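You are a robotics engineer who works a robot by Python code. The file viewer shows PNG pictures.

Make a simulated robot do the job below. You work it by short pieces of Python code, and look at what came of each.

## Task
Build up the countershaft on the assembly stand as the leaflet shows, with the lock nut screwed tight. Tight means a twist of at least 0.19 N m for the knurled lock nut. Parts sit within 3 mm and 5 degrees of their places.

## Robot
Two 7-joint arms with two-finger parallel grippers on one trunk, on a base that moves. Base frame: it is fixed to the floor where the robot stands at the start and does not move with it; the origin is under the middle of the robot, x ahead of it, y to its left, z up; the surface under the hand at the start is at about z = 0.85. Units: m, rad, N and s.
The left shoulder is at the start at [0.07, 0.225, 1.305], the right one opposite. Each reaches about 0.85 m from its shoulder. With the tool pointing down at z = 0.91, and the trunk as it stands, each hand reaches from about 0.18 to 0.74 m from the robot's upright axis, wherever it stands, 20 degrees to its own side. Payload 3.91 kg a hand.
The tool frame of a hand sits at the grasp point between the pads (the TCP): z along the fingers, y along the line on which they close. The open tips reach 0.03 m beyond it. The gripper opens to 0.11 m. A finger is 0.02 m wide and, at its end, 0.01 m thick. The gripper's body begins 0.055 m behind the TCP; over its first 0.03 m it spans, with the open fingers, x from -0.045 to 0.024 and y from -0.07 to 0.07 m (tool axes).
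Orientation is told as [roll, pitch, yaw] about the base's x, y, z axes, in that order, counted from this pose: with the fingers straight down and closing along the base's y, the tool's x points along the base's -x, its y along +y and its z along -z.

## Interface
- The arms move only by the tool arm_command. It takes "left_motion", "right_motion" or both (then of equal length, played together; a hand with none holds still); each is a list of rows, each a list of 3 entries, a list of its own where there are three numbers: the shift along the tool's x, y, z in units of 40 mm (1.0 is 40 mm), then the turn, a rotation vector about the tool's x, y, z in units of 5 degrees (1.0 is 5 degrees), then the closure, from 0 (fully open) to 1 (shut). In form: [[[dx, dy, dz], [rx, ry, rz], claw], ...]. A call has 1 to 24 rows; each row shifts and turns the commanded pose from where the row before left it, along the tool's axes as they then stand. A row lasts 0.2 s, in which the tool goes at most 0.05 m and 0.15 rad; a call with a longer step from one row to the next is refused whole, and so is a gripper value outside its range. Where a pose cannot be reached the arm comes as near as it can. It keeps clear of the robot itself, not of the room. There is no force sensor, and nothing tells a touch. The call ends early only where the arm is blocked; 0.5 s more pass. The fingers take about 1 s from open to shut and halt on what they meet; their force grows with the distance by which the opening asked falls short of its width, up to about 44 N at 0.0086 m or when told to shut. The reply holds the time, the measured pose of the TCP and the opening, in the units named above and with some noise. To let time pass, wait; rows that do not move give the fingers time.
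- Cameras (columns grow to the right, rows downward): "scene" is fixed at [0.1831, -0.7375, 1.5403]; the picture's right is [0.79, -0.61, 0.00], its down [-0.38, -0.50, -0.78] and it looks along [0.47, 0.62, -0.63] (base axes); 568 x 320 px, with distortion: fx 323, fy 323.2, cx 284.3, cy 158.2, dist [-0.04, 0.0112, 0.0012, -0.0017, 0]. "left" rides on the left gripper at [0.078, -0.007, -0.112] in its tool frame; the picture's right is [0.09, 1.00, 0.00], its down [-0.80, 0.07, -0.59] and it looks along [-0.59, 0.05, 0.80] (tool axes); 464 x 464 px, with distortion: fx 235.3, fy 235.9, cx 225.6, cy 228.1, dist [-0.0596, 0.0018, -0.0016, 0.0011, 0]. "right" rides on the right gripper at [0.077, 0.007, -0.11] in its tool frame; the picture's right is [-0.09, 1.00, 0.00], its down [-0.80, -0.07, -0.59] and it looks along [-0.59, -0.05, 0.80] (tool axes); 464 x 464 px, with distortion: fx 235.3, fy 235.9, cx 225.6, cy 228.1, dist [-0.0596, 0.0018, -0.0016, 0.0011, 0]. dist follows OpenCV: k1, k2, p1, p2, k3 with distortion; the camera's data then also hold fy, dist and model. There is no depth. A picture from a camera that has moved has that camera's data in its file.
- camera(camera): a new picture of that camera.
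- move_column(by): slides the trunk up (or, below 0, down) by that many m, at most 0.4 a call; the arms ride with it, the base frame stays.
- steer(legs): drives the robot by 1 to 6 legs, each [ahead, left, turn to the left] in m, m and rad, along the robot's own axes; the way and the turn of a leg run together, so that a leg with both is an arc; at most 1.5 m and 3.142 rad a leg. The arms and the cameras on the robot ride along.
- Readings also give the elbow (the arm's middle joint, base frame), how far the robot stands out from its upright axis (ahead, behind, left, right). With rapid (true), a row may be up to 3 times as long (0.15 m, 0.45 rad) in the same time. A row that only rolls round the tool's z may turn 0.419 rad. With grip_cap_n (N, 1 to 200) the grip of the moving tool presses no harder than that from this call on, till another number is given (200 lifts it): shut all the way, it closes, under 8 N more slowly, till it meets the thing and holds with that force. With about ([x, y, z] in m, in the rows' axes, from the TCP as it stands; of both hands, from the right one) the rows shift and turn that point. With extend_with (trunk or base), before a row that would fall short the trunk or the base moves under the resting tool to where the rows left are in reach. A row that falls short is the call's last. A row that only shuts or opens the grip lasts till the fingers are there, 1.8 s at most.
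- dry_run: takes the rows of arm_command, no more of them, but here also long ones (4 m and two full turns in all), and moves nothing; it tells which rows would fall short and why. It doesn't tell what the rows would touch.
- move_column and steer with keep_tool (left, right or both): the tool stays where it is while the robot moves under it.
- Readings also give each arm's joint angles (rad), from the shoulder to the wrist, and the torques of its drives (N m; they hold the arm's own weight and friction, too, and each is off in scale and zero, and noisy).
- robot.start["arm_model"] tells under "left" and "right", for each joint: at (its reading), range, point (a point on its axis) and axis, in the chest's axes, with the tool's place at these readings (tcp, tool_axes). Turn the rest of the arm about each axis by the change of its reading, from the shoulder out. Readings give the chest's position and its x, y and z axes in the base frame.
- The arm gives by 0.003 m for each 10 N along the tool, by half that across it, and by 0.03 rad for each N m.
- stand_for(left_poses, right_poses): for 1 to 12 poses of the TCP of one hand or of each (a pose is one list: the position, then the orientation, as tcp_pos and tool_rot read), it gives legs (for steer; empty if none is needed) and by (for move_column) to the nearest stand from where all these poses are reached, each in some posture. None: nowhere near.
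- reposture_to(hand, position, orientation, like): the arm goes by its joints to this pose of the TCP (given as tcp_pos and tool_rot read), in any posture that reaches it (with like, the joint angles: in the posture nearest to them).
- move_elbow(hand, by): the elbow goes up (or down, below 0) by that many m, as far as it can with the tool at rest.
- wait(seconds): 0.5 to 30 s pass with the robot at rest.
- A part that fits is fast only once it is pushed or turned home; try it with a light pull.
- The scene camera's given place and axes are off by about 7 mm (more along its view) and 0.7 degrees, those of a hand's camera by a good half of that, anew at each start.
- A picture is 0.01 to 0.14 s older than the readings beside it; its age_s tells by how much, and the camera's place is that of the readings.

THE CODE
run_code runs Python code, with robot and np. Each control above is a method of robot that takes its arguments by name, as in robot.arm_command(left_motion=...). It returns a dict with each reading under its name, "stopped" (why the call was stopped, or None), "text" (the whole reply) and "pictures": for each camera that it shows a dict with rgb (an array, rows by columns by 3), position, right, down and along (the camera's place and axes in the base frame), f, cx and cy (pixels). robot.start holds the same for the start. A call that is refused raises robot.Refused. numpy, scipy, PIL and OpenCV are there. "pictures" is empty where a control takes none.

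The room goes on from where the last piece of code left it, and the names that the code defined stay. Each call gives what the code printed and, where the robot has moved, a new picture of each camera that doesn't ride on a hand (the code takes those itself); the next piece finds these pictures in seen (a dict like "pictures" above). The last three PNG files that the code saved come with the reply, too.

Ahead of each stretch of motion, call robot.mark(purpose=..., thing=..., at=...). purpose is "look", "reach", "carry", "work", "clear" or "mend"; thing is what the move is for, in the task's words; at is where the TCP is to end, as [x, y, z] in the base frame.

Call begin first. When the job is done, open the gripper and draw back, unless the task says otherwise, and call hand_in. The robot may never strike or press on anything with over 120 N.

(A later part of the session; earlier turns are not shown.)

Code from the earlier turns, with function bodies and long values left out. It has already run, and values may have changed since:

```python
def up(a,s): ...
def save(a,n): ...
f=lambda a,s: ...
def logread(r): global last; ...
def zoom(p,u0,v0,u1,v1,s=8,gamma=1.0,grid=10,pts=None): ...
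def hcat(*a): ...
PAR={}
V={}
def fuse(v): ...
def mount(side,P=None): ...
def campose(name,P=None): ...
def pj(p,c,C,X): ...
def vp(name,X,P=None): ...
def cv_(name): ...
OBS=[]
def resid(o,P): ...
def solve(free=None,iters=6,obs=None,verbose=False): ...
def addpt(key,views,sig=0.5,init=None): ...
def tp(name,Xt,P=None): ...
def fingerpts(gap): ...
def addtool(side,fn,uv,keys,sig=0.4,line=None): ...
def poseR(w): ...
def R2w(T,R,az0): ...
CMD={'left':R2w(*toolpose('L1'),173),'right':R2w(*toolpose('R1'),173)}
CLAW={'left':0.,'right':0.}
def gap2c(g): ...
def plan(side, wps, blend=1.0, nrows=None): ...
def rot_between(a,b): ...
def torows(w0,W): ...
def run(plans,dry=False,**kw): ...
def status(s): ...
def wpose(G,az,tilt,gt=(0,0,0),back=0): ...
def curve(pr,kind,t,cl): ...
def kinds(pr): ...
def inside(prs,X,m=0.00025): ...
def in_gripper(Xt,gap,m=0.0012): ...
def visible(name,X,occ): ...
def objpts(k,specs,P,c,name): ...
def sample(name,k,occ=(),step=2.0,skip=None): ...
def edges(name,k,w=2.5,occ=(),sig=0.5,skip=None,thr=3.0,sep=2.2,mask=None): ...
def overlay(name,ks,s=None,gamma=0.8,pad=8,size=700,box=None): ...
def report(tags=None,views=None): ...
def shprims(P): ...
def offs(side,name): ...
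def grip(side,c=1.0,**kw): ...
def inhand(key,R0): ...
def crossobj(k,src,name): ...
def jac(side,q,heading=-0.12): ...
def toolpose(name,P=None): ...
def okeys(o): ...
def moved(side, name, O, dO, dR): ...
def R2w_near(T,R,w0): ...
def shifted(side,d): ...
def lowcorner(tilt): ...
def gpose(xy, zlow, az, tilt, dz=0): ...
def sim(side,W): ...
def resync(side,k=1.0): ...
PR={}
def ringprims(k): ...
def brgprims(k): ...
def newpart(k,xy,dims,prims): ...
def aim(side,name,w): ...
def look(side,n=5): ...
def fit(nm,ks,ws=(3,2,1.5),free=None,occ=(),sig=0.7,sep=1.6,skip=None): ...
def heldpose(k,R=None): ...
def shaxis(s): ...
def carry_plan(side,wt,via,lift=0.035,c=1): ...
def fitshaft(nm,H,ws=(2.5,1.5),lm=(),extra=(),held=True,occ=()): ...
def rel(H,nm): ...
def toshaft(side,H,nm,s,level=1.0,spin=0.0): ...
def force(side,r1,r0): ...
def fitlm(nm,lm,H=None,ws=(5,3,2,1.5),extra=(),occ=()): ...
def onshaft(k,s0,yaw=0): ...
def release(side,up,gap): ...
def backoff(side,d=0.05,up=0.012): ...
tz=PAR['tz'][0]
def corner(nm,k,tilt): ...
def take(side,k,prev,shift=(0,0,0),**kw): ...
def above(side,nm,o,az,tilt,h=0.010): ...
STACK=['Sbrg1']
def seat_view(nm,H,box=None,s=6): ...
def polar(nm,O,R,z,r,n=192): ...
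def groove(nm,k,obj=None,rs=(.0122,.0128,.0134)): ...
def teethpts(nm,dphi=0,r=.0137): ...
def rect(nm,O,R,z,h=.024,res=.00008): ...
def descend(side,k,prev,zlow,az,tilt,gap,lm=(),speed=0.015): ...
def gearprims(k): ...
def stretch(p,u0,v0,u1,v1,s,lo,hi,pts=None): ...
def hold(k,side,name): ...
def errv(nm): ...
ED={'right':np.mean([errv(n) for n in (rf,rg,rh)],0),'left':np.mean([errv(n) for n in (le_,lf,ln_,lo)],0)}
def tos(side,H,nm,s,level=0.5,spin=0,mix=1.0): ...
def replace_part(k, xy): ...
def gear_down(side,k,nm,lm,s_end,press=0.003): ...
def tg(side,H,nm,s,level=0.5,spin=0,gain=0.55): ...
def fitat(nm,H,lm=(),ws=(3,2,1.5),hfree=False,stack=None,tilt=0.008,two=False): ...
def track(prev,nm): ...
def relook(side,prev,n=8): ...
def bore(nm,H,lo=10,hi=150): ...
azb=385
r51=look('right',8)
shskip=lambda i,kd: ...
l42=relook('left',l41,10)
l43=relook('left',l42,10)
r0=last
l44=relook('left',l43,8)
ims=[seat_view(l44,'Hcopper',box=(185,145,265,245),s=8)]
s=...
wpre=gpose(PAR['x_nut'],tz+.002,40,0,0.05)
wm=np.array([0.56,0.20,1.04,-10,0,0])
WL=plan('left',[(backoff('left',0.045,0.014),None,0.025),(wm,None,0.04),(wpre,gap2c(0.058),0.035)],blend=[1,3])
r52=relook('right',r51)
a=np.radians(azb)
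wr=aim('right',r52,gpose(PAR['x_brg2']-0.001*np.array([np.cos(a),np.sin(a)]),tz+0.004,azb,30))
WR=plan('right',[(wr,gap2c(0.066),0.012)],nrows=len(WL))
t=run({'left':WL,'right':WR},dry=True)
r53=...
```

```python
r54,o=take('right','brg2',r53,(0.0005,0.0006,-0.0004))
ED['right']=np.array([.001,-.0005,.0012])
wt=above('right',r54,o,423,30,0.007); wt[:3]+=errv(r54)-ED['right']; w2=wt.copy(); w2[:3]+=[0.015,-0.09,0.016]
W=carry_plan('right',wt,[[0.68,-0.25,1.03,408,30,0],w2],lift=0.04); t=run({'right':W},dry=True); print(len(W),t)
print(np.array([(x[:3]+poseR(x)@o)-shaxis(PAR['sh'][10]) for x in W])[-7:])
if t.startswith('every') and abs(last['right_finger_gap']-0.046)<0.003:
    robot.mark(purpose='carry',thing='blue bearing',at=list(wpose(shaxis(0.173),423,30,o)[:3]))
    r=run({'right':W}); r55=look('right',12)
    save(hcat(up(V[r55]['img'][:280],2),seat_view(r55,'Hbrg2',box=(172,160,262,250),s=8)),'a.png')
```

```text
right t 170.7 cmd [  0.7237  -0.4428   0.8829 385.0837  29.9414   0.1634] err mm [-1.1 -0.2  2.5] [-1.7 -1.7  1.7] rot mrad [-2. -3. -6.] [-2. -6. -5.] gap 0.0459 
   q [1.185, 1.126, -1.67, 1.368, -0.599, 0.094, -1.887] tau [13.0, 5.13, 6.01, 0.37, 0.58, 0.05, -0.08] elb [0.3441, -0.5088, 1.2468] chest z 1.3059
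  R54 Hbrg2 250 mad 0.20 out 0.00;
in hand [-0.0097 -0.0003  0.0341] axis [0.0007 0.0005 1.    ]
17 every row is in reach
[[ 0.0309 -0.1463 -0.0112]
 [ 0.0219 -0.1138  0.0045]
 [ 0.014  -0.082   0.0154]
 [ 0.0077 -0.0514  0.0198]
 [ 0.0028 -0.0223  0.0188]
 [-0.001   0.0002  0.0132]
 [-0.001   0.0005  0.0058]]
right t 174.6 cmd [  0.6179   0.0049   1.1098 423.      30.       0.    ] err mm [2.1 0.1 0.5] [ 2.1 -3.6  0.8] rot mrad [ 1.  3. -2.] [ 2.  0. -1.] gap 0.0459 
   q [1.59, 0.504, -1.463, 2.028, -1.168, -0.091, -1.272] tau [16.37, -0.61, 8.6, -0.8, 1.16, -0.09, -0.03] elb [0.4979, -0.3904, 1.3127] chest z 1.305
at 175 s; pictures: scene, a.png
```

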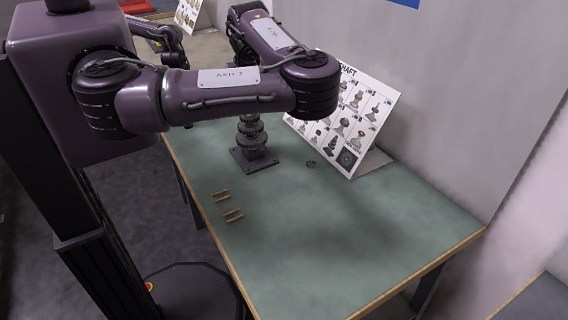

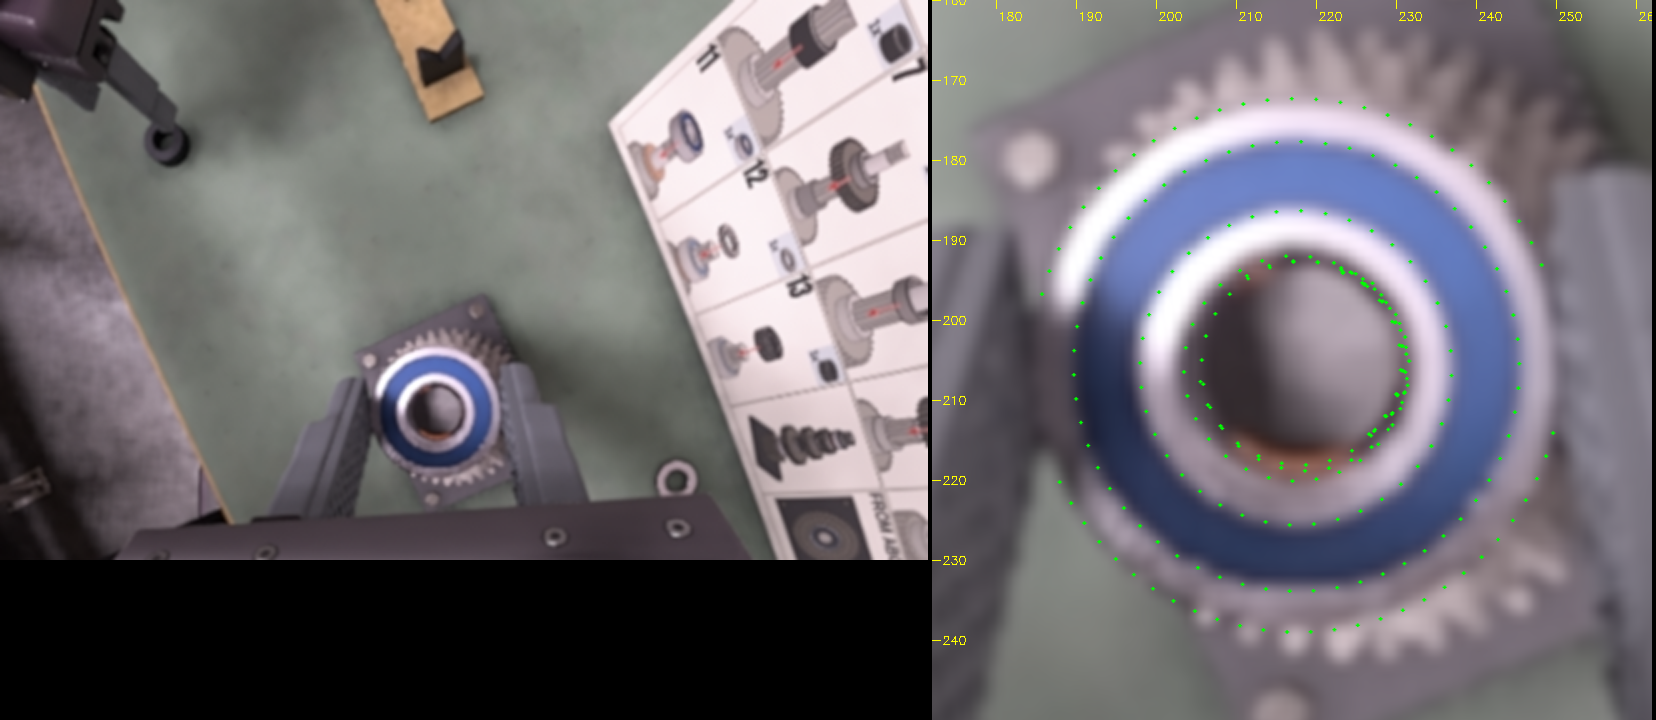

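```python
import inspect
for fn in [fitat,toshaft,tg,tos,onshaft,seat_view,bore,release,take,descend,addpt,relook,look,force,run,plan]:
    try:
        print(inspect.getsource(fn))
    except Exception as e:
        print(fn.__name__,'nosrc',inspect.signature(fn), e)
save(up(V['r55']['rgb'],2) if 'rgb' in V['r55'] else None,'a.png')
```

```text
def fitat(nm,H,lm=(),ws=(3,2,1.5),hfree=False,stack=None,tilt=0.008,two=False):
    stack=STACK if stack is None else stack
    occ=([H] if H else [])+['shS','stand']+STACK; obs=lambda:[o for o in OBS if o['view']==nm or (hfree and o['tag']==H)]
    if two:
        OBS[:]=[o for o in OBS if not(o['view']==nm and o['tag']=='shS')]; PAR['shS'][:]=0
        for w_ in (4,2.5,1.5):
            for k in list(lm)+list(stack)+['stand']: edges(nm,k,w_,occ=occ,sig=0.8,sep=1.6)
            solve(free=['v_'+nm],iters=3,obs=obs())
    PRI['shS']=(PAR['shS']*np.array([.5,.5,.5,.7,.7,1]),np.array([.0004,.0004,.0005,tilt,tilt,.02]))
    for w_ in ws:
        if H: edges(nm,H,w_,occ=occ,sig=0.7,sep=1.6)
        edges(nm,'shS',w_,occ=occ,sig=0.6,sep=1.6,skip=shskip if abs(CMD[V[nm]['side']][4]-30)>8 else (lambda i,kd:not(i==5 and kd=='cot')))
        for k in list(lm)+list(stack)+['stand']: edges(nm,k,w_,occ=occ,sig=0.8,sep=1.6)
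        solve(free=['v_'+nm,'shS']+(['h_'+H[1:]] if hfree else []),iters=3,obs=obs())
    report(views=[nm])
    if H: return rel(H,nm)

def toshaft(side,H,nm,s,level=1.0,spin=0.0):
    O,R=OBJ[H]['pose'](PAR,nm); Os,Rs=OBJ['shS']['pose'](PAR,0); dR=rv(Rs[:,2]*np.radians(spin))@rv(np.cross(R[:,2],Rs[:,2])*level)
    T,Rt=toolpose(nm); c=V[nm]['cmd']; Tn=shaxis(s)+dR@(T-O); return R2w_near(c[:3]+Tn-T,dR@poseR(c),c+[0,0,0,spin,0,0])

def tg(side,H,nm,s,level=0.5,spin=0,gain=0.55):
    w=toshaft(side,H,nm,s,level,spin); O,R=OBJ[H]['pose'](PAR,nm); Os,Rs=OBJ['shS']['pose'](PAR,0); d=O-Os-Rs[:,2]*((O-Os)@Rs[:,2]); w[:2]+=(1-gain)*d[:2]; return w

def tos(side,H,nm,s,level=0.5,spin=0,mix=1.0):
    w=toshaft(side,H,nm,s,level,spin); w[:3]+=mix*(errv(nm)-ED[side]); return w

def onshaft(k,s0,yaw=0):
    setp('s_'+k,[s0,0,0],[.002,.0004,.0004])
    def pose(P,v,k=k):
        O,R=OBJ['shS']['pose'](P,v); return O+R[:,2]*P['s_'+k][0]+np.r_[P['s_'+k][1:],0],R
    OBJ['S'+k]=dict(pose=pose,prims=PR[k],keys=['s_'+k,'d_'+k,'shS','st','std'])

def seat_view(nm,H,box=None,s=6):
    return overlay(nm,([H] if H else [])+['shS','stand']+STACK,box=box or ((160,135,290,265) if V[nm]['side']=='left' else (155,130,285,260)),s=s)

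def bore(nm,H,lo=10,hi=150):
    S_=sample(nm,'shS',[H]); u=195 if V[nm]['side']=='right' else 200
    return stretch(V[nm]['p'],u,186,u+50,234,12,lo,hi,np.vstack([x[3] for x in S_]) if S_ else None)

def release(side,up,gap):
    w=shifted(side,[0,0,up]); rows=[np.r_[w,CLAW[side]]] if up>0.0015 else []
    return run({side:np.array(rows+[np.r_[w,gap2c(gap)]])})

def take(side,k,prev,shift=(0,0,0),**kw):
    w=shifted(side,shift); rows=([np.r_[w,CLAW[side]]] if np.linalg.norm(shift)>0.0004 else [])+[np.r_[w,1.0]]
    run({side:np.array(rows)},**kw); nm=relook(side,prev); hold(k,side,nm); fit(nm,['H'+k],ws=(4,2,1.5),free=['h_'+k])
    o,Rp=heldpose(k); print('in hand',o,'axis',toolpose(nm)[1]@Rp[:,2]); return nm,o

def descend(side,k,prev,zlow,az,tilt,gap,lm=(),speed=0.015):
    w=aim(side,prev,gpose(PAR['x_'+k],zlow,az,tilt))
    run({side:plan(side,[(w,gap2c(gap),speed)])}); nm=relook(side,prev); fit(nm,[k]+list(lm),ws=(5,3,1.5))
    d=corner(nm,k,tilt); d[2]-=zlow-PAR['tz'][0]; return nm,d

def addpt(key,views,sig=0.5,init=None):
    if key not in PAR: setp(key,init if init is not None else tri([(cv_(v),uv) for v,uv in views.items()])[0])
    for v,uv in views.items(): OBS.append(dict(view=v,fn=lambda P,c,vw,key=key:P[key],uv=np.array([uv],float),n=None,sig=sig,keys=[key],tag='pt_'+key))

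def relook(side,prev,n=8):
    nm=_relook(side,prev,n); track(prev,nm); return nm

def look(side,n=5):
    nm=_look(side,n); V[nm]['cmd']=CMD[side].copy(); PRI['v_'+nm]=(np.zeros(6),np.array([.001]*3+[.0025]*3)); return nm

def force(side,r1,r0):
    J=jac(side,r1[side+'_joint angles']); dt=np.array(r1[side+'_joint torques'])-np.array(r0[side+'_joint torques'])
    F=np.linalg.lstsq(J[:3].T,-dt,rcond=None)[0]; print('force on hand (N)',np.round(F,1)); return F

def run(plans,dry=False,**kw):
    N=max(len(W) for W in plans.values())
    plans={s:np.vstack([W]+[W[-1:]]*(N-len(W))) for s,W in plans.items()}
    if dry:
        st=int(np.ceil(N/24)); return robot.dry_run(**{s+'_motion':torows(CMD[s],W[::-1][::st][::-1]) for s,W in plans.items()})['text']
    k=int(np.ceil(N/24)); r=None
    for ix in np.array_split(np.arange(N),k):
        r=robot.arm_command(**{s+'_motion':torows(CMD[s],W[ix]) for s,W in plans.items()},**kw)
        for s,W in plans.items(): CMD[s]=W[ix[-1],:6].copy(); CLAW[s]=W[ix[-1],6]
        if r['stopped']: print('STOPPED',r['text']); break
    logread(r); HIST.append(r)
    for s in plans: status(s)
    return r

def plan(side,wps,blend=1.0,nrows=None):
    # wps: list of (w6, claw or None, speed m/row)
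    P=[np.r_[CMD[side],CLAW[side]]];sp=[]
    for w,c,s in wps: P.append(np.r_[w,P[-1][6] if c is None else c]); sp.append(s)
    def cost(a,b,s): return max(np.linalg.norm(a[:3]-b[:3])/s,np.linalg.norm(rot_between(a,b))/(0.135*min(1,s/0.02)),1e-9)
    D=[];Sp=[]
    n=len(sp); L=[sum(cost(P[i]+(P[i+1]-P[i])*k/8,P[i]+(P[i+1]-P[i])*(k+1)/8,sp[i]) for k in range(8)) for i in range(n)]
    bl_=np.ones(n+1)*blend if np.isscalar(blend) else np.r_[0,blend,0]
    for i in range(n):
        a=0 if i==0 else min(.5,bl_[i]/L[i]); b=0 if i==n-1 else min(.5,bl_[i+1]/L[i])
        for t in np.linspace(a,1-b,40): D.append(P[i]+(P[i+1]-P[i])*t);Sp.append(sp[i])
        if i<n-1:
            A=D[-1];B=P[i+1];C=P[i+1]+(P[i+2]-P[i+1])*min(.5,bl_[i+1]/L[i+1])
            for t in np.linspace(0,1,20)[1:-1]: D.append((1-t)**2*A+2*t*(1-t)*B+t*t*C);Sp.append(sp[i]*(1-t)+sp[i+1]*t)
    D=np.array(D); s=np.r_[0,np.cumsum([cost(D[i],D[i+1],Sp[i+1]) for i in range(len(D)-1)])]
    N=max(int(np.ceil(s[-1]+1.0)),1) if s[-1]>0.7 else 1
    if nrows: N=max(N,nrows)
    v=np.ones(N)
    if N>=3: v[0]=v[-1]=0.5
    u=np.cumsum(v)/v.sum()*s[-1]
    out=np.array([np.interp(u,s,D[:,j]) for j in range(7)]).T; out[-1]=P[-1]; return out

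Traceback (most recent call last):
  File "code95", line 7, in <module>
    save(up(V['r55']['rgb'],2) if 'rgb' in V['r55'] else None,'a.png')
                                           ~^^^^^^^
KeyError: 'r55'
at 175 s; pictures: none, as the robot has not moved
```

```python
print(r55)
for k,uv in dict(w1=(431,122),w3=(484,98),lbl=(608,124),pC=(486,293),pB=(355,351)).items():
    print(k,np.round(vp(r55,PAR[k][None])[0],1),f(uv,2))
    addpt(k,{r55:f(uv,2)},0.7)
solve(free=['v_'+r55],iters=4,obs=[o for o in OBS if o['view']==r55])
O,R,s,d=fitat(r55,'Hbrg2',lm=['washer'],ws=(4,2.5,1.5),tilt=0.004,stack=[])
save(up(V[r55]['img'],2),'a.png'); save(seat_view(r55,'Hbrg2'),'b.png'); save(bore(r55,'Hbrg2'),'c.png')
```

```text
R55
w1 [214.8  60.3] [215.25  60.75]
w3 [241.9  47.7] [241.75  48.75]
lbl [303.4  62.6] [303.75  61.75]
pC [241.3 146. ] [242.75 146.25]
pB [176.2 177. ] [177.25 175.25]
  R55 Hbrg2 248 mad 0.31 out 0.04;  R55 shS 21 mad 0.12 out 0.14;  R55 washer 5 mad 0.30 out 0.00;
Hbrg2 R55 height on shaft 214.9 off mm [ 0.3  -1.39] axis [ 0.003 -0.   ] shaft axis [-0.001  0.002]
at 175 s; pictures: a.png, b.png, c.png
```

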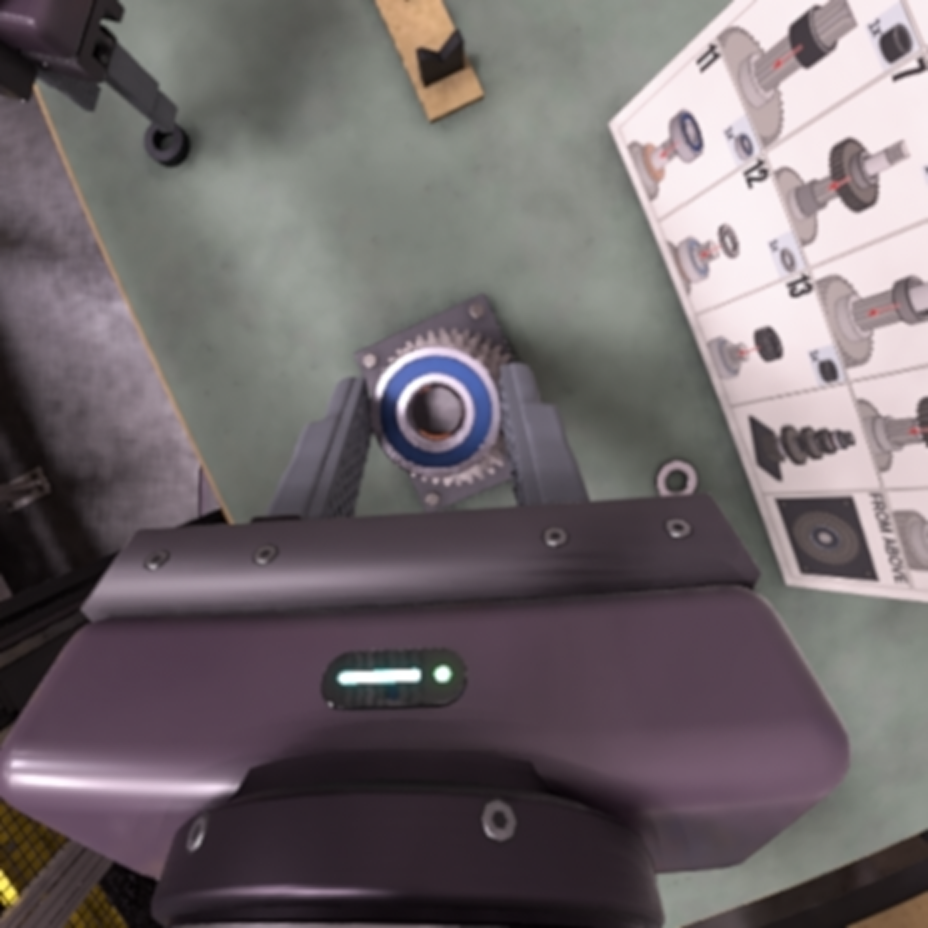

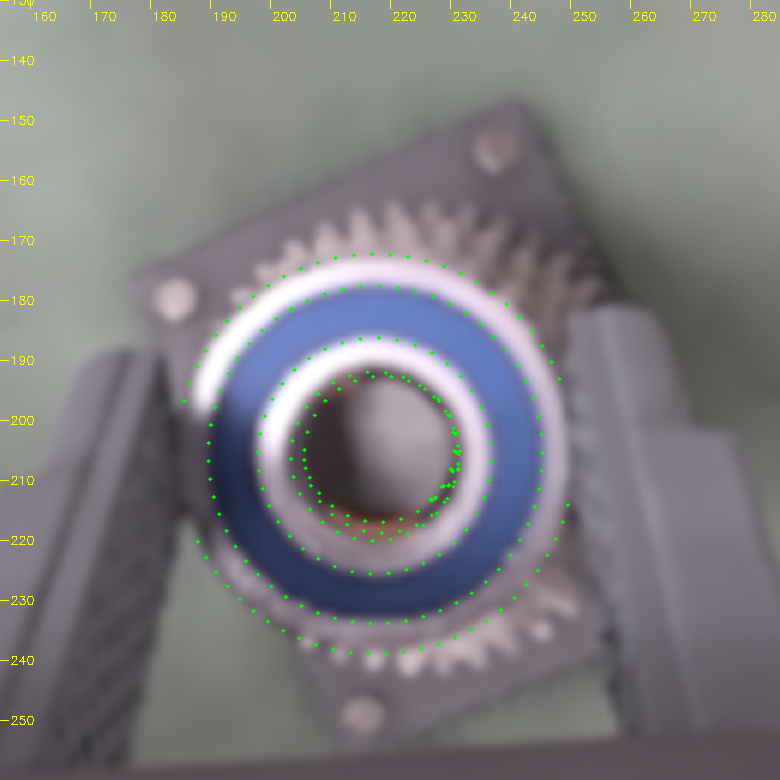

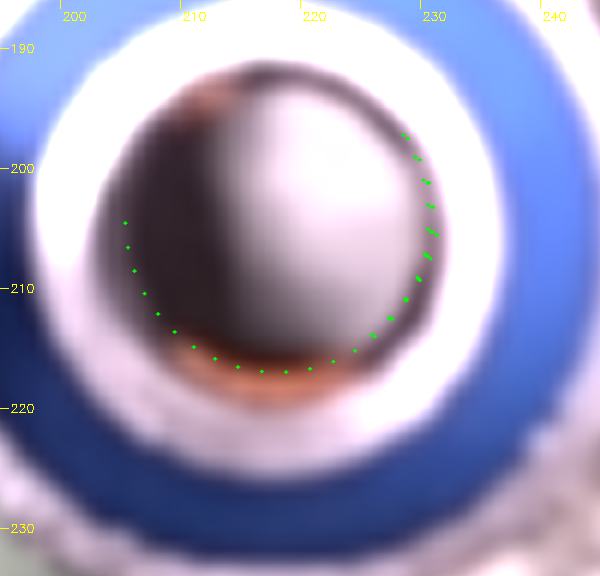

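```python
w=tg('right','Hbrg2',r55,0.2092,level=0.5,gain=0.65); print(np.round(w-CMD['right'],4))
robot.mark(purpose='carry',thing='blue bearing',at=[float(x) for x in shifted('right',[0,0,-0.042])[:3]])
run({'right':plan('right',[(w,1,0.006)])})
r56=relook('right',r55); O,R,s,d=fitat(r56,'Hbrg2',lm=[],tilt=0.004,stack=[]); ra=last
save(seat_view(r56,'Hbrg2'),'b.png'); save(bore(r56,'Hbrg2'),'c.png')
```

```text
[-0.0003  0.0009 -0.0057  0.0743 -0.0055 -0.1482]
right t 176.0 cmd [  0.6176   0.0058   1.1041 423.0743  29.9945  -0.1482] err mm [2.8 0.6 1.4] [ 2.9 -2.9  0.7] rot mrad [2. 5. 0.] [ 3.  1. -3.] gap 0.0459 
   q [1.59, 0.504, -1.489, 2.026, -1.141, -0.103, -1.279] tau [15.74, 0.54, 8.54, -0.22, 1.27, -0.14, -0.1] elb [0.499, -0.3907, 1.3132] chest z 1.3072
  R56 Hbrg2 254 mad 0.31 out 0.03;  R56 shS 19 mad 0.20 out 0.05;
Hbrg2 R56 height on shaft 210.1 off mm [1.04 1.35] axis [ 0.003 -0.   ] shaft axis [-0.002  0.   ]
at 176 s; pictures: scene, b.png, c.png
```

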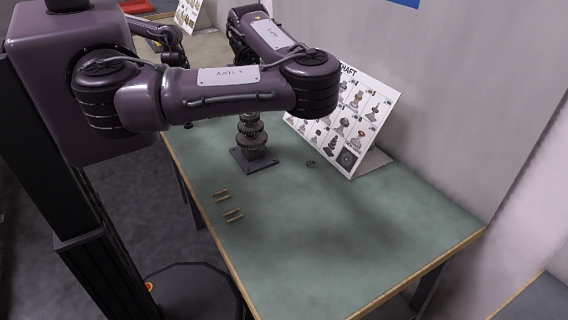

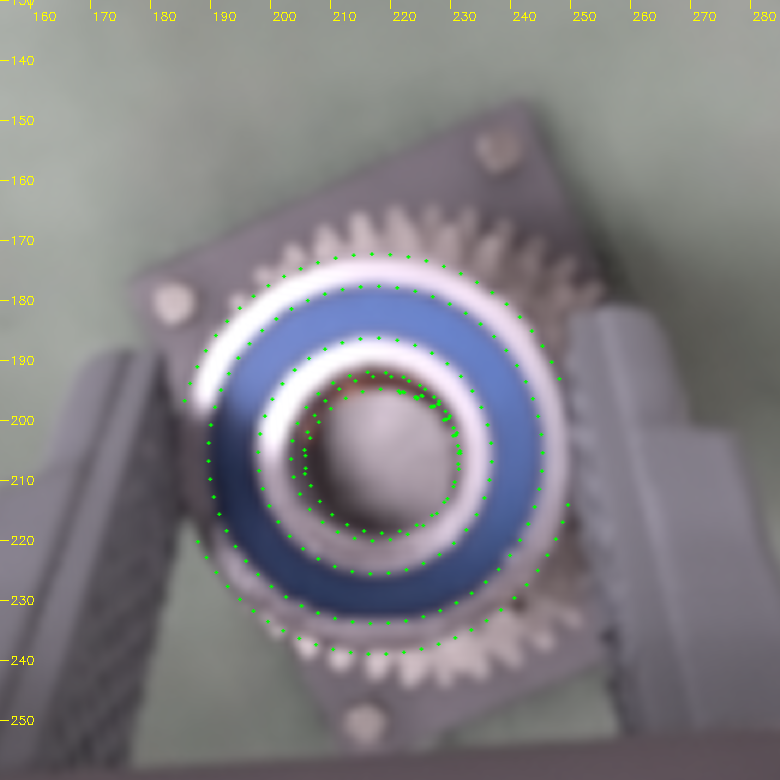

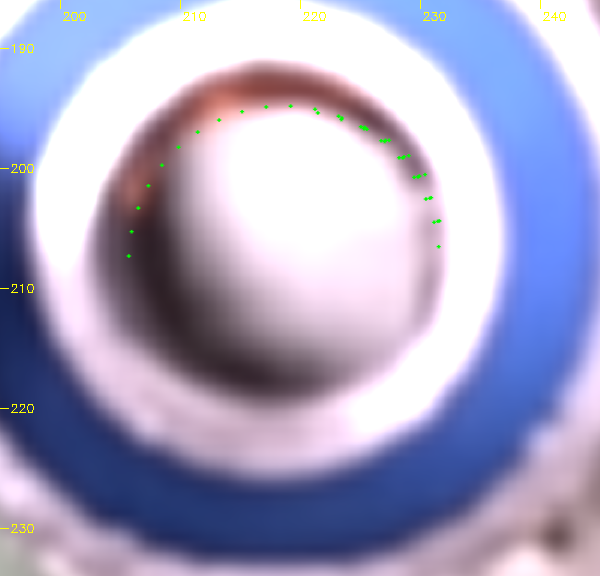

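```python
w=tg('right','Hbrg2',r56,0.2087,level=0.0,gain=0.45); print(np.round(w-CMD['right'],4))
run({'right':plan('right',[(w,1,0.006)])})
r57=relook('right',r56); O,R,s,d=fitat(r57,'Hbrg2',lm=[],tilt=0.004,stack=[]); force('right',last,ra)
save(seat_view(r57,'Hbrg2'),'b.png'); save(bore(r57,'Hbrg2'),'c.png')
```

```text
[-0.0005 -0.0006 -0.0014  0.      0.      0.    ]
right t 176.4 cmd [  0.6172   0.0052   1.1026 423.0743  29.9945  -0.1482] err mm [1.8 0.7 0.7] [ 3.4 -3.7  0.1] rot mrad [2. 5. 0.] [ 3.  3. -4.] gap 0.0459 
   q [1.588, 0.508, -1.491, 2.033, -1.141, -0.105, -1.278] tau [15.87, 0.55, 8.53, -0.69, 1.24, -0.22, -0.11] elb [0.4922, -0.3931, 1.3128] chest z 1.307
  R57 Hbrg2 258 mad 0.31 out 0.03;  R57 shS 23 mad 0.52 out 0.09;
Hbrg2 R57 height on shaft 208.5 off mm [-0.79  0.72] axis [ 0.004 -0.   ] shaft axis [-0.001 -0.   ]
force on hand (N) [-1.2 -0.4  0.5]
at 176 s; pictures: scene, b.png, c.png
```

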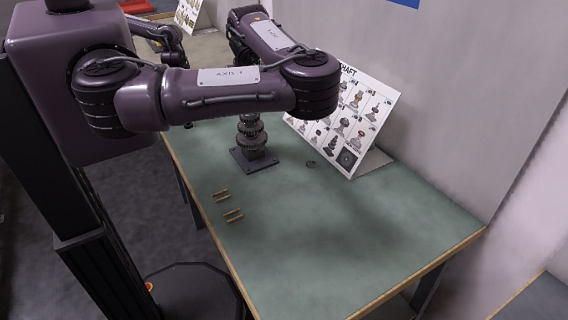

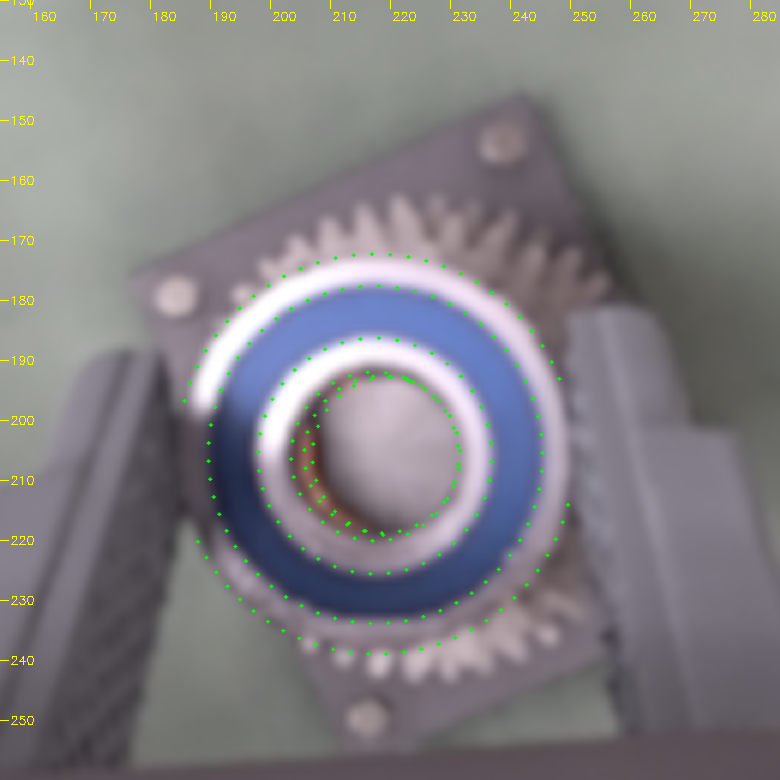

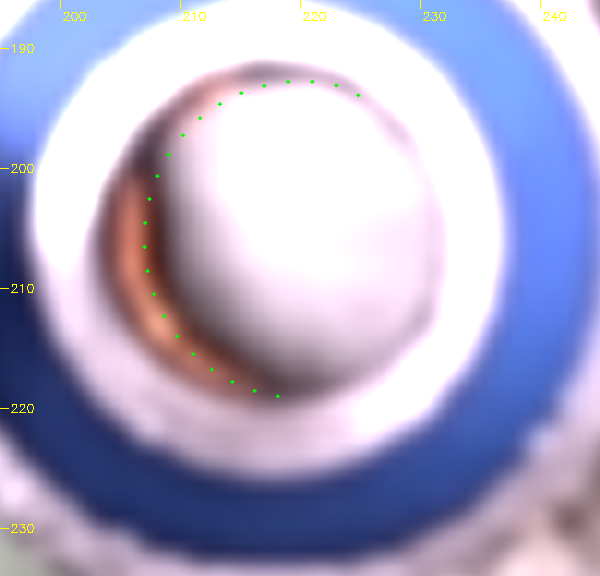

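```python
w=tg('right','Hbrg2',r57,0.2035,level=0.0,gain=0.3); print(np.round(w-CMD['right'],4))
run({'right':plan('right',[(w,1,0.003)])})
r58=relook('right',r57); O,R,s,d=fitat(r58,'Hbrg2',lm=[],tilt=0.004,stack=[]); force('right',last,ra)
save(seat_view(r58,'Hbrg2'),'b.png'); save(bore(r58,'Hbrg2'),'c.png')
```

```text
[ 0.0002 -0.0002 -0.005   0.      0.      0.    ]
right t 177.4 cmd [  0.6174   0.005    1.0977 423.0743  29.9945  -0.1482] err mm [2.3 0.8 0.5] [ 2.6 -2.8  0.9] rot mrad [2. 5. 0.] [ 4.  2. -5.] gap 0.0459 
   q [1.58, 0.508, -1.497, 2.03, -1.134, -0.115, -1.286] tau [15.74, -0.19, 8.49, -0.46, 1.27, -0.22, -0.04] elb [0.4948, -0.3909, 1.3105] chest z 1.307
  R58 Hbrg2 272 mad 0.30 out 0.07;  R58 shS 22 mad 0.65 out 0.14;
Hbrg2 R58 height on shaft 203.4 off mm [-0.56  0.72] axis [ 0.003 -0.   ] shaft axis [-0.001 -0.001]
force on hand (N) [-0.9 -1.8  1. ]
at 177 s; pictures: scene, b.png, c.png
```

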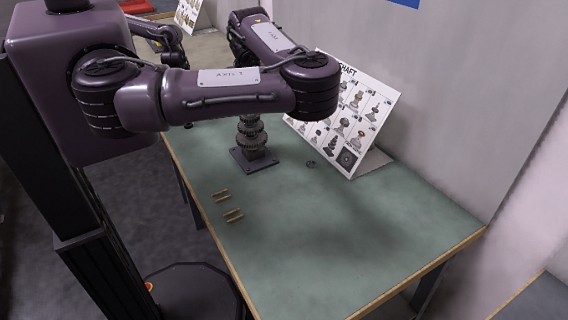

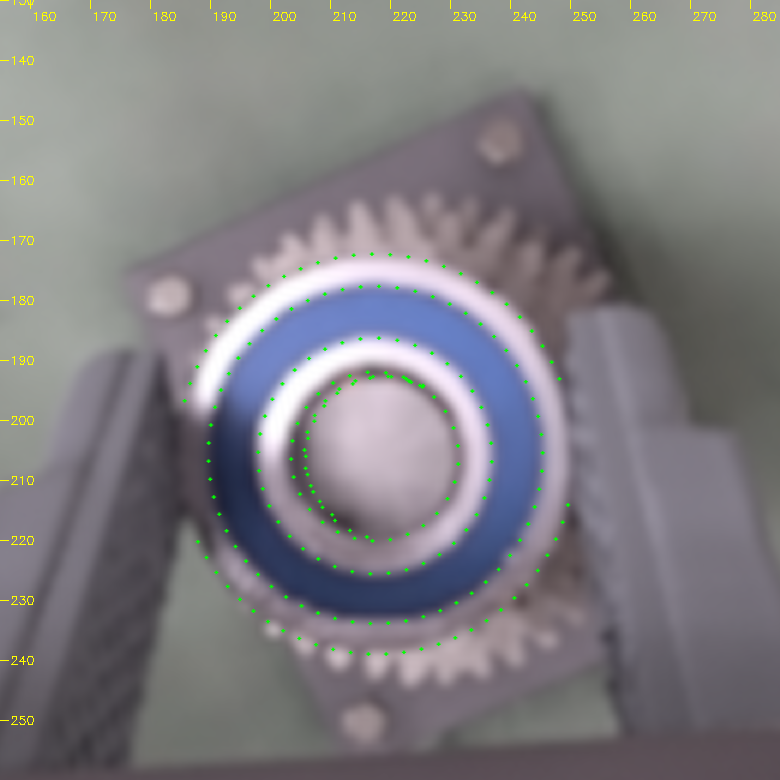

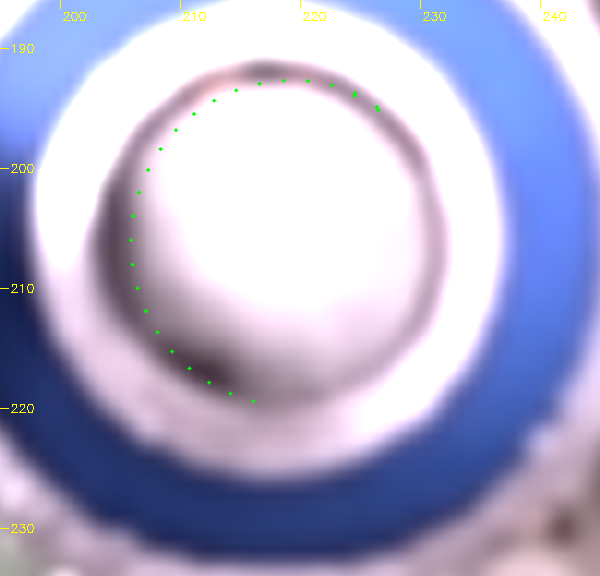

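```python
w=shifted('right',[0.0001,-0.0002,-0.019])
run({'right':plan('right',[(w,1,0.006)])})
r59=relook('right',r58); O,R,s,d=fitat(r59,'Hbrg2',lm=[],tilt=0.004,stack=[]); force('right',last,ra)
save(seat_view(r59,'Hbrg2'),'b.png')
```

```text
right t 178.7 cmd [  0.6175   0.0048   1.0787 423.0743  29.9945  -0.1482] err mm [2.1 1.6 0. ] [ 2.3 -2.6  0.8] rot mrad [-0.  5. -3.] [ 1.  2. -2.] gap 0.0459 
   q [1.545, 0.508, -1.527, 2.025, -1.103, -0.154, -1.314] tau [15.96, 0.26, 8.6, 0.32, 1.45, -0.19, -0.08] elb [0.4982, -0.3899, 1.2995] chest z 1.307
  R59 Hbrg2 230 mad 0.22 out 0.03;  R59 shS 45 mad 0.44 out 0.11;
Hbrg2 R59 height on shaft 180.6 off mm [-1.27  0.59] axis [ 0.001 -0.001] shaft axis [0.    0.001]
force on hand (N) [ 1.  -0.  -0.9]
at 179 s; pictures: scene, b.png
```

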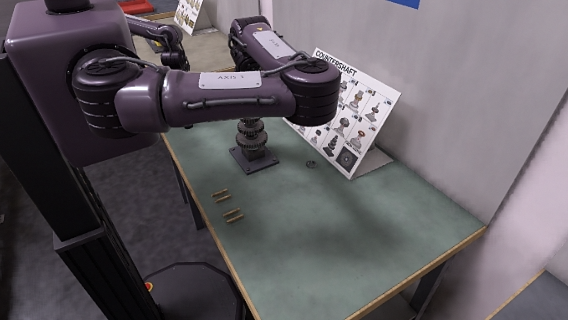

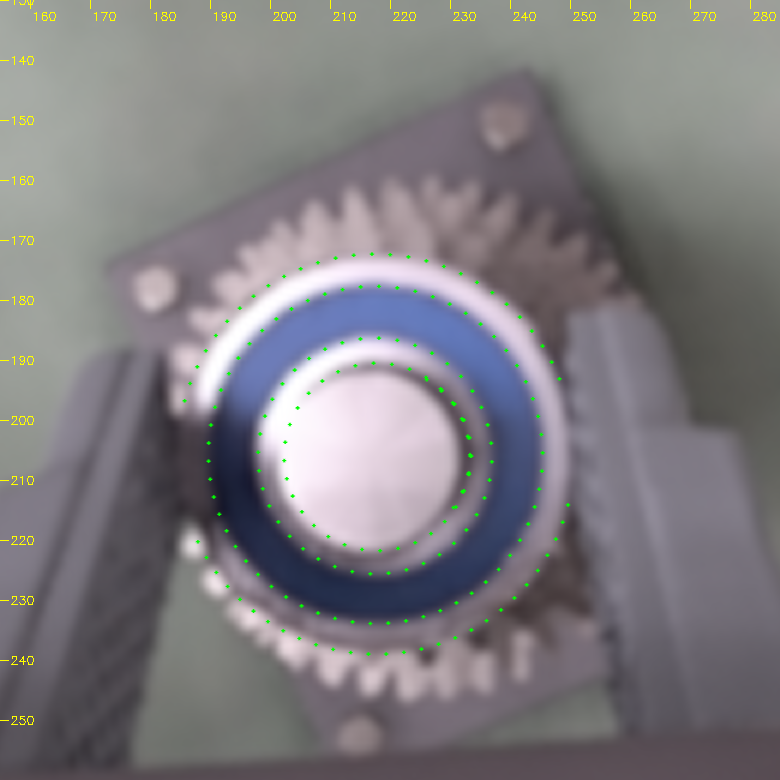

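```python
rb=last
w=shifted('right',[0.0002,-0.0002,-0.0140])
run({'right':plan('right',[(w,1,0.005)])})
r60=relook('right',r59); print(np.round(errv(r60)*1e3,1),np.round(errv(r59)*1e3,1),np.round(errv(r58)*1e3,1)); O,R,s,d=fitat(r60,'Hbrg2',lm=[],tilt=0.004,stack=[]); force('right',last,rb)
save(seat_view(r60,'Hbrg2'),'b.png'); 
l47=look('left',6); save(up(V[l47]['img'],2),'a.png')
```

```text
right t 179.7 cmd [  0.6177   0.0046   1.0647 423.0743  29.9945  -0.1482] err mm [0.7 2.  5.8] [ 1.4 -2.6  5.8] rot mrad [ 4.  5. -1.] [ 6.  2. -2.] gap 0.0459 
   q [1.524, 0.51, -1.541, 2.014, -1.082, -0.169, -1.337] tau [12.78, -0.01, 5.22, 0.02, 0.64, -0.25, -0.14] elb [0.4933, -0.3942, 1.295] chest z 1.3075
[-0.7  0.2  5.5] [ 0.1  0.4 -1.1] [ 0.7 -0.2  1.9]
  R60 Hbrg2 227 mad 0.24 out 0.01;  R60 shS 43 mad 0.81 out 0.37;
Hbrg2 R60 height on shaft 171.5 off mm [-1.02  0.7 ] axis [ 0.001 -0.006] shaft axis [-0.001  0.001]
force on hand (N) [-1.2 -1.8  9.6]
at 180 s; pictures: scene, b.png, a.png
```

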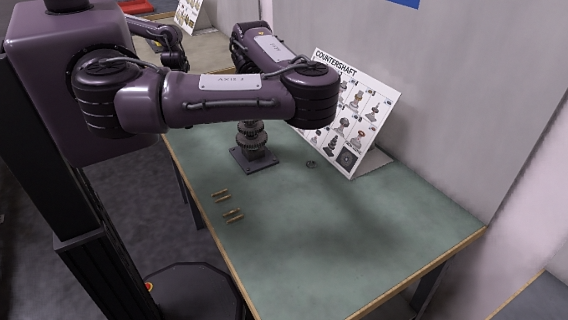

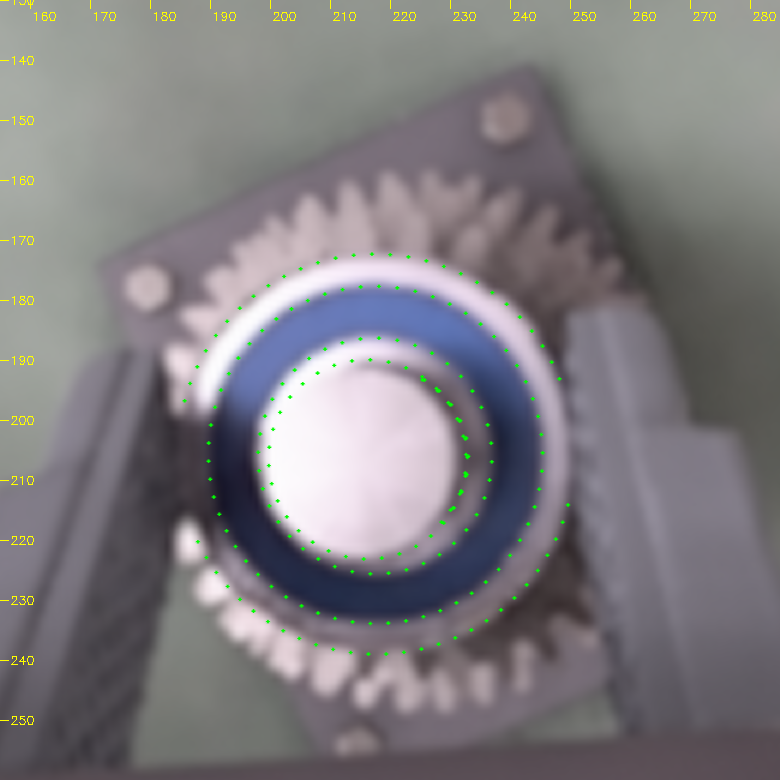

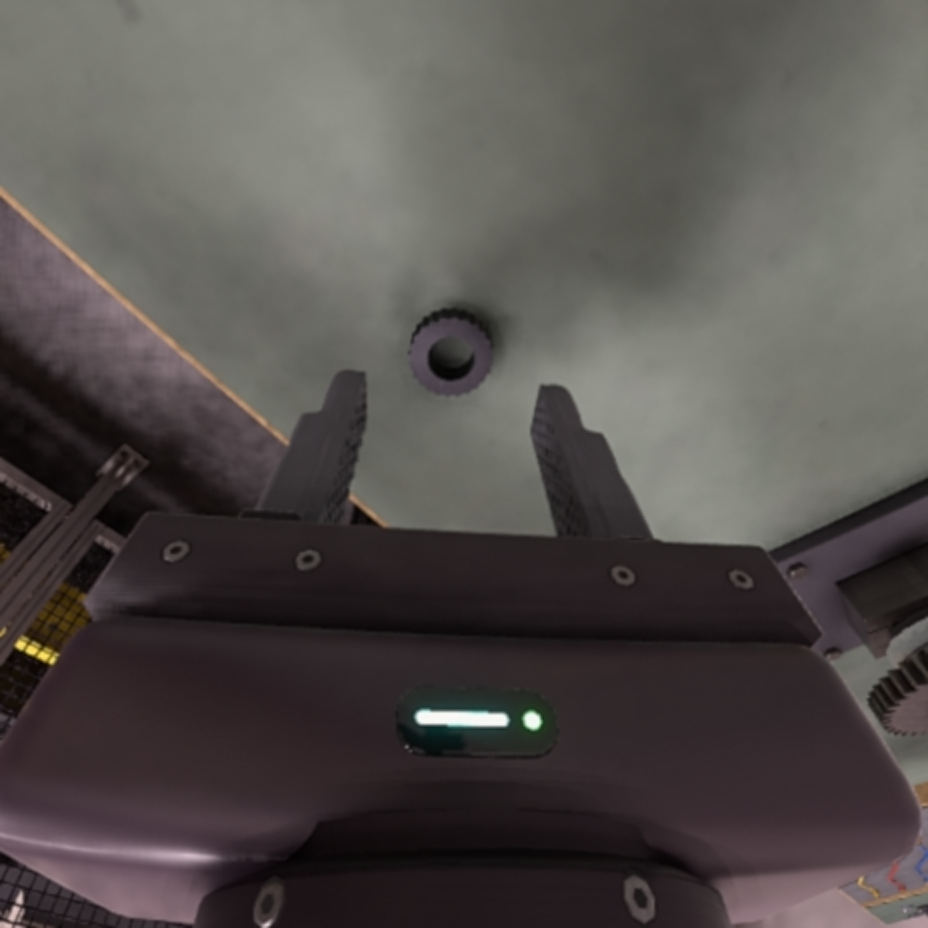

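```python
rc=last; z0=np.mean([robot.camera(camera='right')['right_tcp_pos'] for _ in range(6)],0)
robot.mark(purpose='work',thing='blue bearing',at=[float(x) for x in shifted('right',[0,0,-0.006])[:3]])
run({'right':plan('right',[(shifted('right',[0,0,-0.006]),1,0.004)])})
z1=np.mean([robot.camera(camera='right')['right_tcp_pos'] for _ in range(6)],0); print('moved mm',np.round((z1-z0)*1e3,2))
r61=relook('right',r60); O,R,s,d=fitat(r61,'Hbrg2',lm=[],tilt=0.004,stack=[]); force('right',last,rb)
save(hcat([up(V[r60]['img'][130:270,150:290],5),up(V[r61]['img'][130:270,150:290],5)]),'b.png')
```

```text
Traceback (most recent call last):
  File "code103", line 1, in <module>
    rc=last; z0=np.mean([robot.camera(camera='right')['right_tcp_pos'] for _ in range(6)],0)
                         ~~~~~~~~~~~~~~~~~~~~~~~~~~~~^^^^^^^^^^^^^^^^^
KeyError: 'right_tcp_pos'
at 180 s; pictures: none, as the robot has not moved
```

```python
r=robot.camera(camera='right'); print(r.keys()); print(last.keys())
```

```text
dict_keys(['stopped', 'text', 'taken', 'pictures'])
dict_keys(['stopped', 'text', 'time_s', 'left_tcp_pos', 'left_tool_rot', 'left_finger_gap', 'left_joint angles', 'left_joint torques', 'left_elbow', 'right_tcp_pos', 'right_tool_rot', 'right_finger_gap', 'right_joint angles', 'right_joint torques', 'right_elbow', "right joints allow a turn about the tool's z of", 'trunk travel left (down, up)', 'robot x, y, heading', 'stands out', 'chest position', 'chest axes', 'pictures'])
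at 180 s; pictures: none, as the robot has not moved
```

```python
def campos(side,n=8): return np.mean([robot.camera(camera=side)['pictures'][side]['position'] for _ in range(n)],0)
rc=last; z0=campos('right')
robot.mark(purpose='work',thing='blue bearing',at=[float(x) for x in shifted('right',[0,0,-0.006])[:3]])
run({'right':plan('right',[(shifted('right',[0,0,-0.006]),1,0.004)])})
z1=campos('right'); print('moved mm',np.round((z1-z0)*1e3,2), np.round((np.array(last['right_tcp_pos'])-rc['right_tcp_pos'])*1e3,1))
r61=relook('right',r60); O,R,s,d=fitat(r61,'Hbrg2',lm=[],tilt=0.004,stack=[]); force('right',last,rb)
save(hcat([up(V[r60]['img'][130:270,150:290],5),up(V[r61]['img'][130:270,150:290],5)]),'b.png')
```

```text
right t 180.7 cmd [  0.6177   0.0046   1.0587 423.0743  29.9945  -0.1482] err mm [ 0.8  2.5 11.6] [ 1.  -4.1 11.5] rot mrad [15. -4. -2.] [17. -5. -4.] gap 0.0459 
   q [1.517, 0.517, -1.541, 2.016, -1.068, -0.18, -1.347] tau [8.24, 0.27, -0.49, -0.44, -1.13, 0.09, -0.15] elb [0.4976, -0.3937, 1.2926] chest z 1.3072
moved mm [-0.4 -1.5 -0.3] [ 0.1  0.5 -0.2]
  R61 Hbrg2 228 mad 0.26 out 0.06;  R61 shS 49 mad 0.24 out 0.08;
Hbrg2 R61 height on shaft 173.0 off mm [-0.04  0.14] axis [-0.005 -0.017] shaft axis [-0.004  0.003]
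force on hand (N) [-1.6 -1.8 23.2]
Traceback (most recent call last):
  File "code105", line 7, in <module>
    save(hcat([up(V[r60]['img'][130:270,150:290],5),up(V[r61]['img'][130:270,150:290],5)]),'b.png')
         ~~~~^^^^^^^^^^^^^^^^^^^^^^^^^^^^^^^^^^^^^^^^^^^^^^^^^^^^^^^^^^^^^^^^^^^^^^^^^^^^^
  File "code9", line 17, in hcat
    h=max(x.shape[0] for x in a); return np.hstack([np.pad(x,((0,h-x.shape[0]),(0,4),(0,0))) for x in a])
  File "code9", line 17, in <genexpr>
    h=max(x.shape[0] for x in a); return np.hstack([np.pad(x,((0,h-x.shape[0]),(0,4),(0,0))) for x in a])
          ^^^^^^^
AttributeError: 'list' object has no attribute 'shape'
at 181 s; pictures: scene
```

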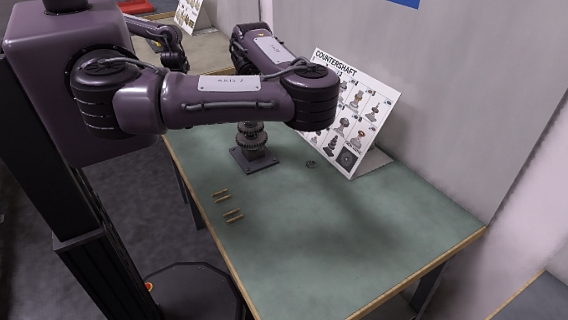

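```python
print('lbl',PAR['lbl'],'lbr',PAR['lbr'],'washer',PAR['x_washer'],PAR['d_washer'],'nut',PAR['x_nut'],PAR['d_nut'], lowcorner(0), lowcorner(30))
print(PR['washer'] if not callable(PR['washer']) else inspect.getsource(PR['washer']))
sv=(CMD['right'].copy(),CLAW['right'])
CMD['right']=shifted('right',[0,0,0.010]); CLAW['right']=gap2c(0.064)
for az in (400,423,440):
    wt=gpose(PAR['x_washer'],PAR['tz'][0]+0.045,az,0)
    w1=backoff('right',0.05,0.012)
    w2=np.r_[0.70,-0.11,1.01,(az+423)/2,10,0]
    W=plan('right',[(w1,None,0.025),(w2,gap2c(0.056),0.04),(wt,gap2c(0.056),0.03)],blend=[1.0,2.0])
    S=sim('right',W); print(az,len(W)); print(np.round(S[::3],2)); print(np.round(S[-1],2))
CMD['right'],CLAW['right']=sv
print(robot.start['arm_model']['right'] if False else [ (j['range']) for j in robot.start['arm_model']['right']['joints']] if 'joints' in robot.start['arm_model']['right'] else robot.start['arm_model']['right'].keys())
```

```text
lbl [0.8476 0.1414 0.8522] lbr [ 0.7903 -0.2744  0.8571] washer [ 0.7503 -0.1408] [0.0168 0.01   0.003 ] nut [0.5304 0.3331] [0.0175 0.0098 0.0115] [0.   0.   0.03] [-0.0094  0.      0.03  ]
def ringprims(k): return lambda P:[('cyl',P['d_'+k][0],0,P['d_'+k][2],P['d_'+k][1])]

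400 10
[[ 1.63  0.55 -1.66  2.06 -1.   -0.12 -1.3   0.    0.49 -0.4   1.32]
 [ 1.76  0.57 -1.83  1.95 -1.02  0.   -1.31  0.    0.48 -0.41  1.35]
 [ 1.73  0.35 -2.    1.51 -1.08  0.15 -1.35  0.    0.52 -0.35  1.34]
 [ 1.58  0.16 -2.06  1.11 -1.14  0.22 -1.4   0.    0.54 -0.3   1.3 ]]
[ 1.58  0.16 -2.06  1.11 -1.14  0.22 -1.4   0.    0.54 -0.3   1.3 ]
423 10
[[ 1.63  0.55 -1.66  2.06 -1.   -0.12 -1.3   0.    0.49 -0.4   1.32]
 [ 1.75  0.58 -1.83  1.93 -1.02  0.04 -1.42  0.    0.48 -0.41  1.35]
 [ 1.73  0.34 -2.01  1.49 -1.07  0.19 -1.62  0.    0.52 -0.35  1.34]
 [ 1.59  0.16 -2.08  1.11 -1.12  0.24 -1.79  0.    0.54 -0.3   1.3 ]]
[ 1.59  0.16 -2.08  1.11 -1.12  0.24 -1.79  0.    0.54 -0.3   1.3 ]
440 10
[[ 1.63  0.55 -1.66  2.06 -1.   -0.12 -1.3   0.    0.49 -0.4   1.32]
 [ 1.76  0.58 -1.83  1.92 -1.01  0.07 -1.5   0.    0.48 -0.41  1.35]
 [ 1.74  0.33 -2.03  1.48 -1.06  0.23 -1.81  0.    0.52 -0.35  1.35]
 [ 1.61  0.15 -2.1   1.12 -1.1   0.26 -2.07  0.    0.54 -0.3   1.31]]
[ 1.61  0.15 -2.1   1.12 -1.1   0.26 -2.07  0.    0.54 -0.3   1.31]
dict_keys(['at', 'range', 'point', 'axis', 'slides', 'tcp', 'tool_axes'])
at 181 s; pictures: none, as the robot has not moved
```

```python
print(robot.start['arm_model']['right']['range'], robot.start['arm_model']['left']['range'])
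for az in (380,400,423):
    wt=wpose(shaxis(0.2078+0.012),az,0,(0,0,0.03))
    W=plan('right',[(shifted('right',[0,0,0.06]),None,0.03),(wt,None,0.03)])
    S=sim('right',W); print(az,np.round(S[-1],2)); print(run({'right':W},dry=True)[:400])
```

```text
[[-1.15192, 2.96706], [-0.40143, 2.56563], [-2.56563, 2.56563], [0.03491, 2.51327], [-1.46608, 1.46608], [-2.00713, 2.00713], [-3.00197, 3.00197]] [[-1.15192, 2.96706], [-0.40143, 2.56563], [-2.56563, 2.56563], [0.03491, 2.51327], [-1.46608, 1.46608], [-2.00713, 2.00713], [-3.00197, 3.00197]]
380 [ 2.18 -0.02 -2.    1.67 -1.07  0.56 -0.34  0.    0.49 -0.24  1.47]
every row is in reach
400 [ 2.18 -0.02 -2.    1.67 -1.07  0.56 -0.69  0.    0.49 -0.24  1.47]
every row is in reach
423 [ 2.18 -0.02 -2.    1.67 -1.07  0.56 -1.09  0.    0.49 -0.24  1.47]
every row is in reach
at 181 s; pictures: scene
```

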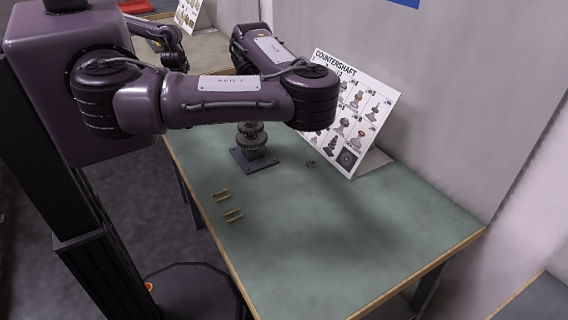

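```python
onshaft('brg2',0.173); STACK.append('Sbrg2')
robot.mark(purpose='clear',thing='blue bearing',at=[float(x) for x in shifted('right',[-0.023,-0.045,0.022])[:3]])
release('right',0.010,0.064)
r62=relook('right',r61)
wt=gpose(PAR['x_washer'],PAR['tz'][0]+0.040,423,0)
w1=backoff('right',0.05,0.012); w2=np.r_[0.70,-0.11,1.01,423,10,0]
W=plan('right',[(w1,None,0.025),(w2,gap2c(0.056),0.035),(wt,gap2c(0.056),0.025)],blend=[1.0,2.0])
print(run({'right':W},dry=True))
robot.mark(purpose='reach',thing='steel washer',at=[float(x) for x in gpose(PAR['x_washer'],PAR['tz'][0],423,0)[:3]])
run({'right':W})
r63=look('right',8); save(up(V[r63]['img'],2),'a.png'); save(overlay(r63,['washer'],pad=25),'b.png'); save(seat_view(r62,None),'c.png')
```

```text
right t 181.6 cmd [  0.6177   0.0046   1.0687 423.0743  29.9945  -0.1482] err mm [1.9 0.7 2.4] [ 2.3 -1.9  2.4] rot mrad [ 1.  3. -3.] [ 1.  0. -5.] gap 0.0636 
   q [1.525, 0.508, -1.539, 2.018, -1.087, -0.176, -1.333] tau [15.22, 0.2, 8.34, 0.62, 1.12, -0.05, -0.05] elb [0.4966, -0.3941, 1.2954] chest z 1.3057
every row is in reach
right t 184.5 cmd [  0.7503  -0.1408   0.9206 423.       0.       0.    ] err mm [0.  3.1 2.1] [ 1.9 -2.1  1.9] rot mrad [-1. -0.  1.] [-1. -1.  1.] gap 0.0558 
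   q [1.503, 0.194, -1.894, 1.08, -1.241, 0.094, -1.878] tau [21.17, 0.14, 6.02, -0.83, 0.14, -0.06, -0.02] elb [0.5309, -0.3062, 1.28] chest z 1.3061
at 185 s; pictures: scene, a.png, b.png, c.png
```

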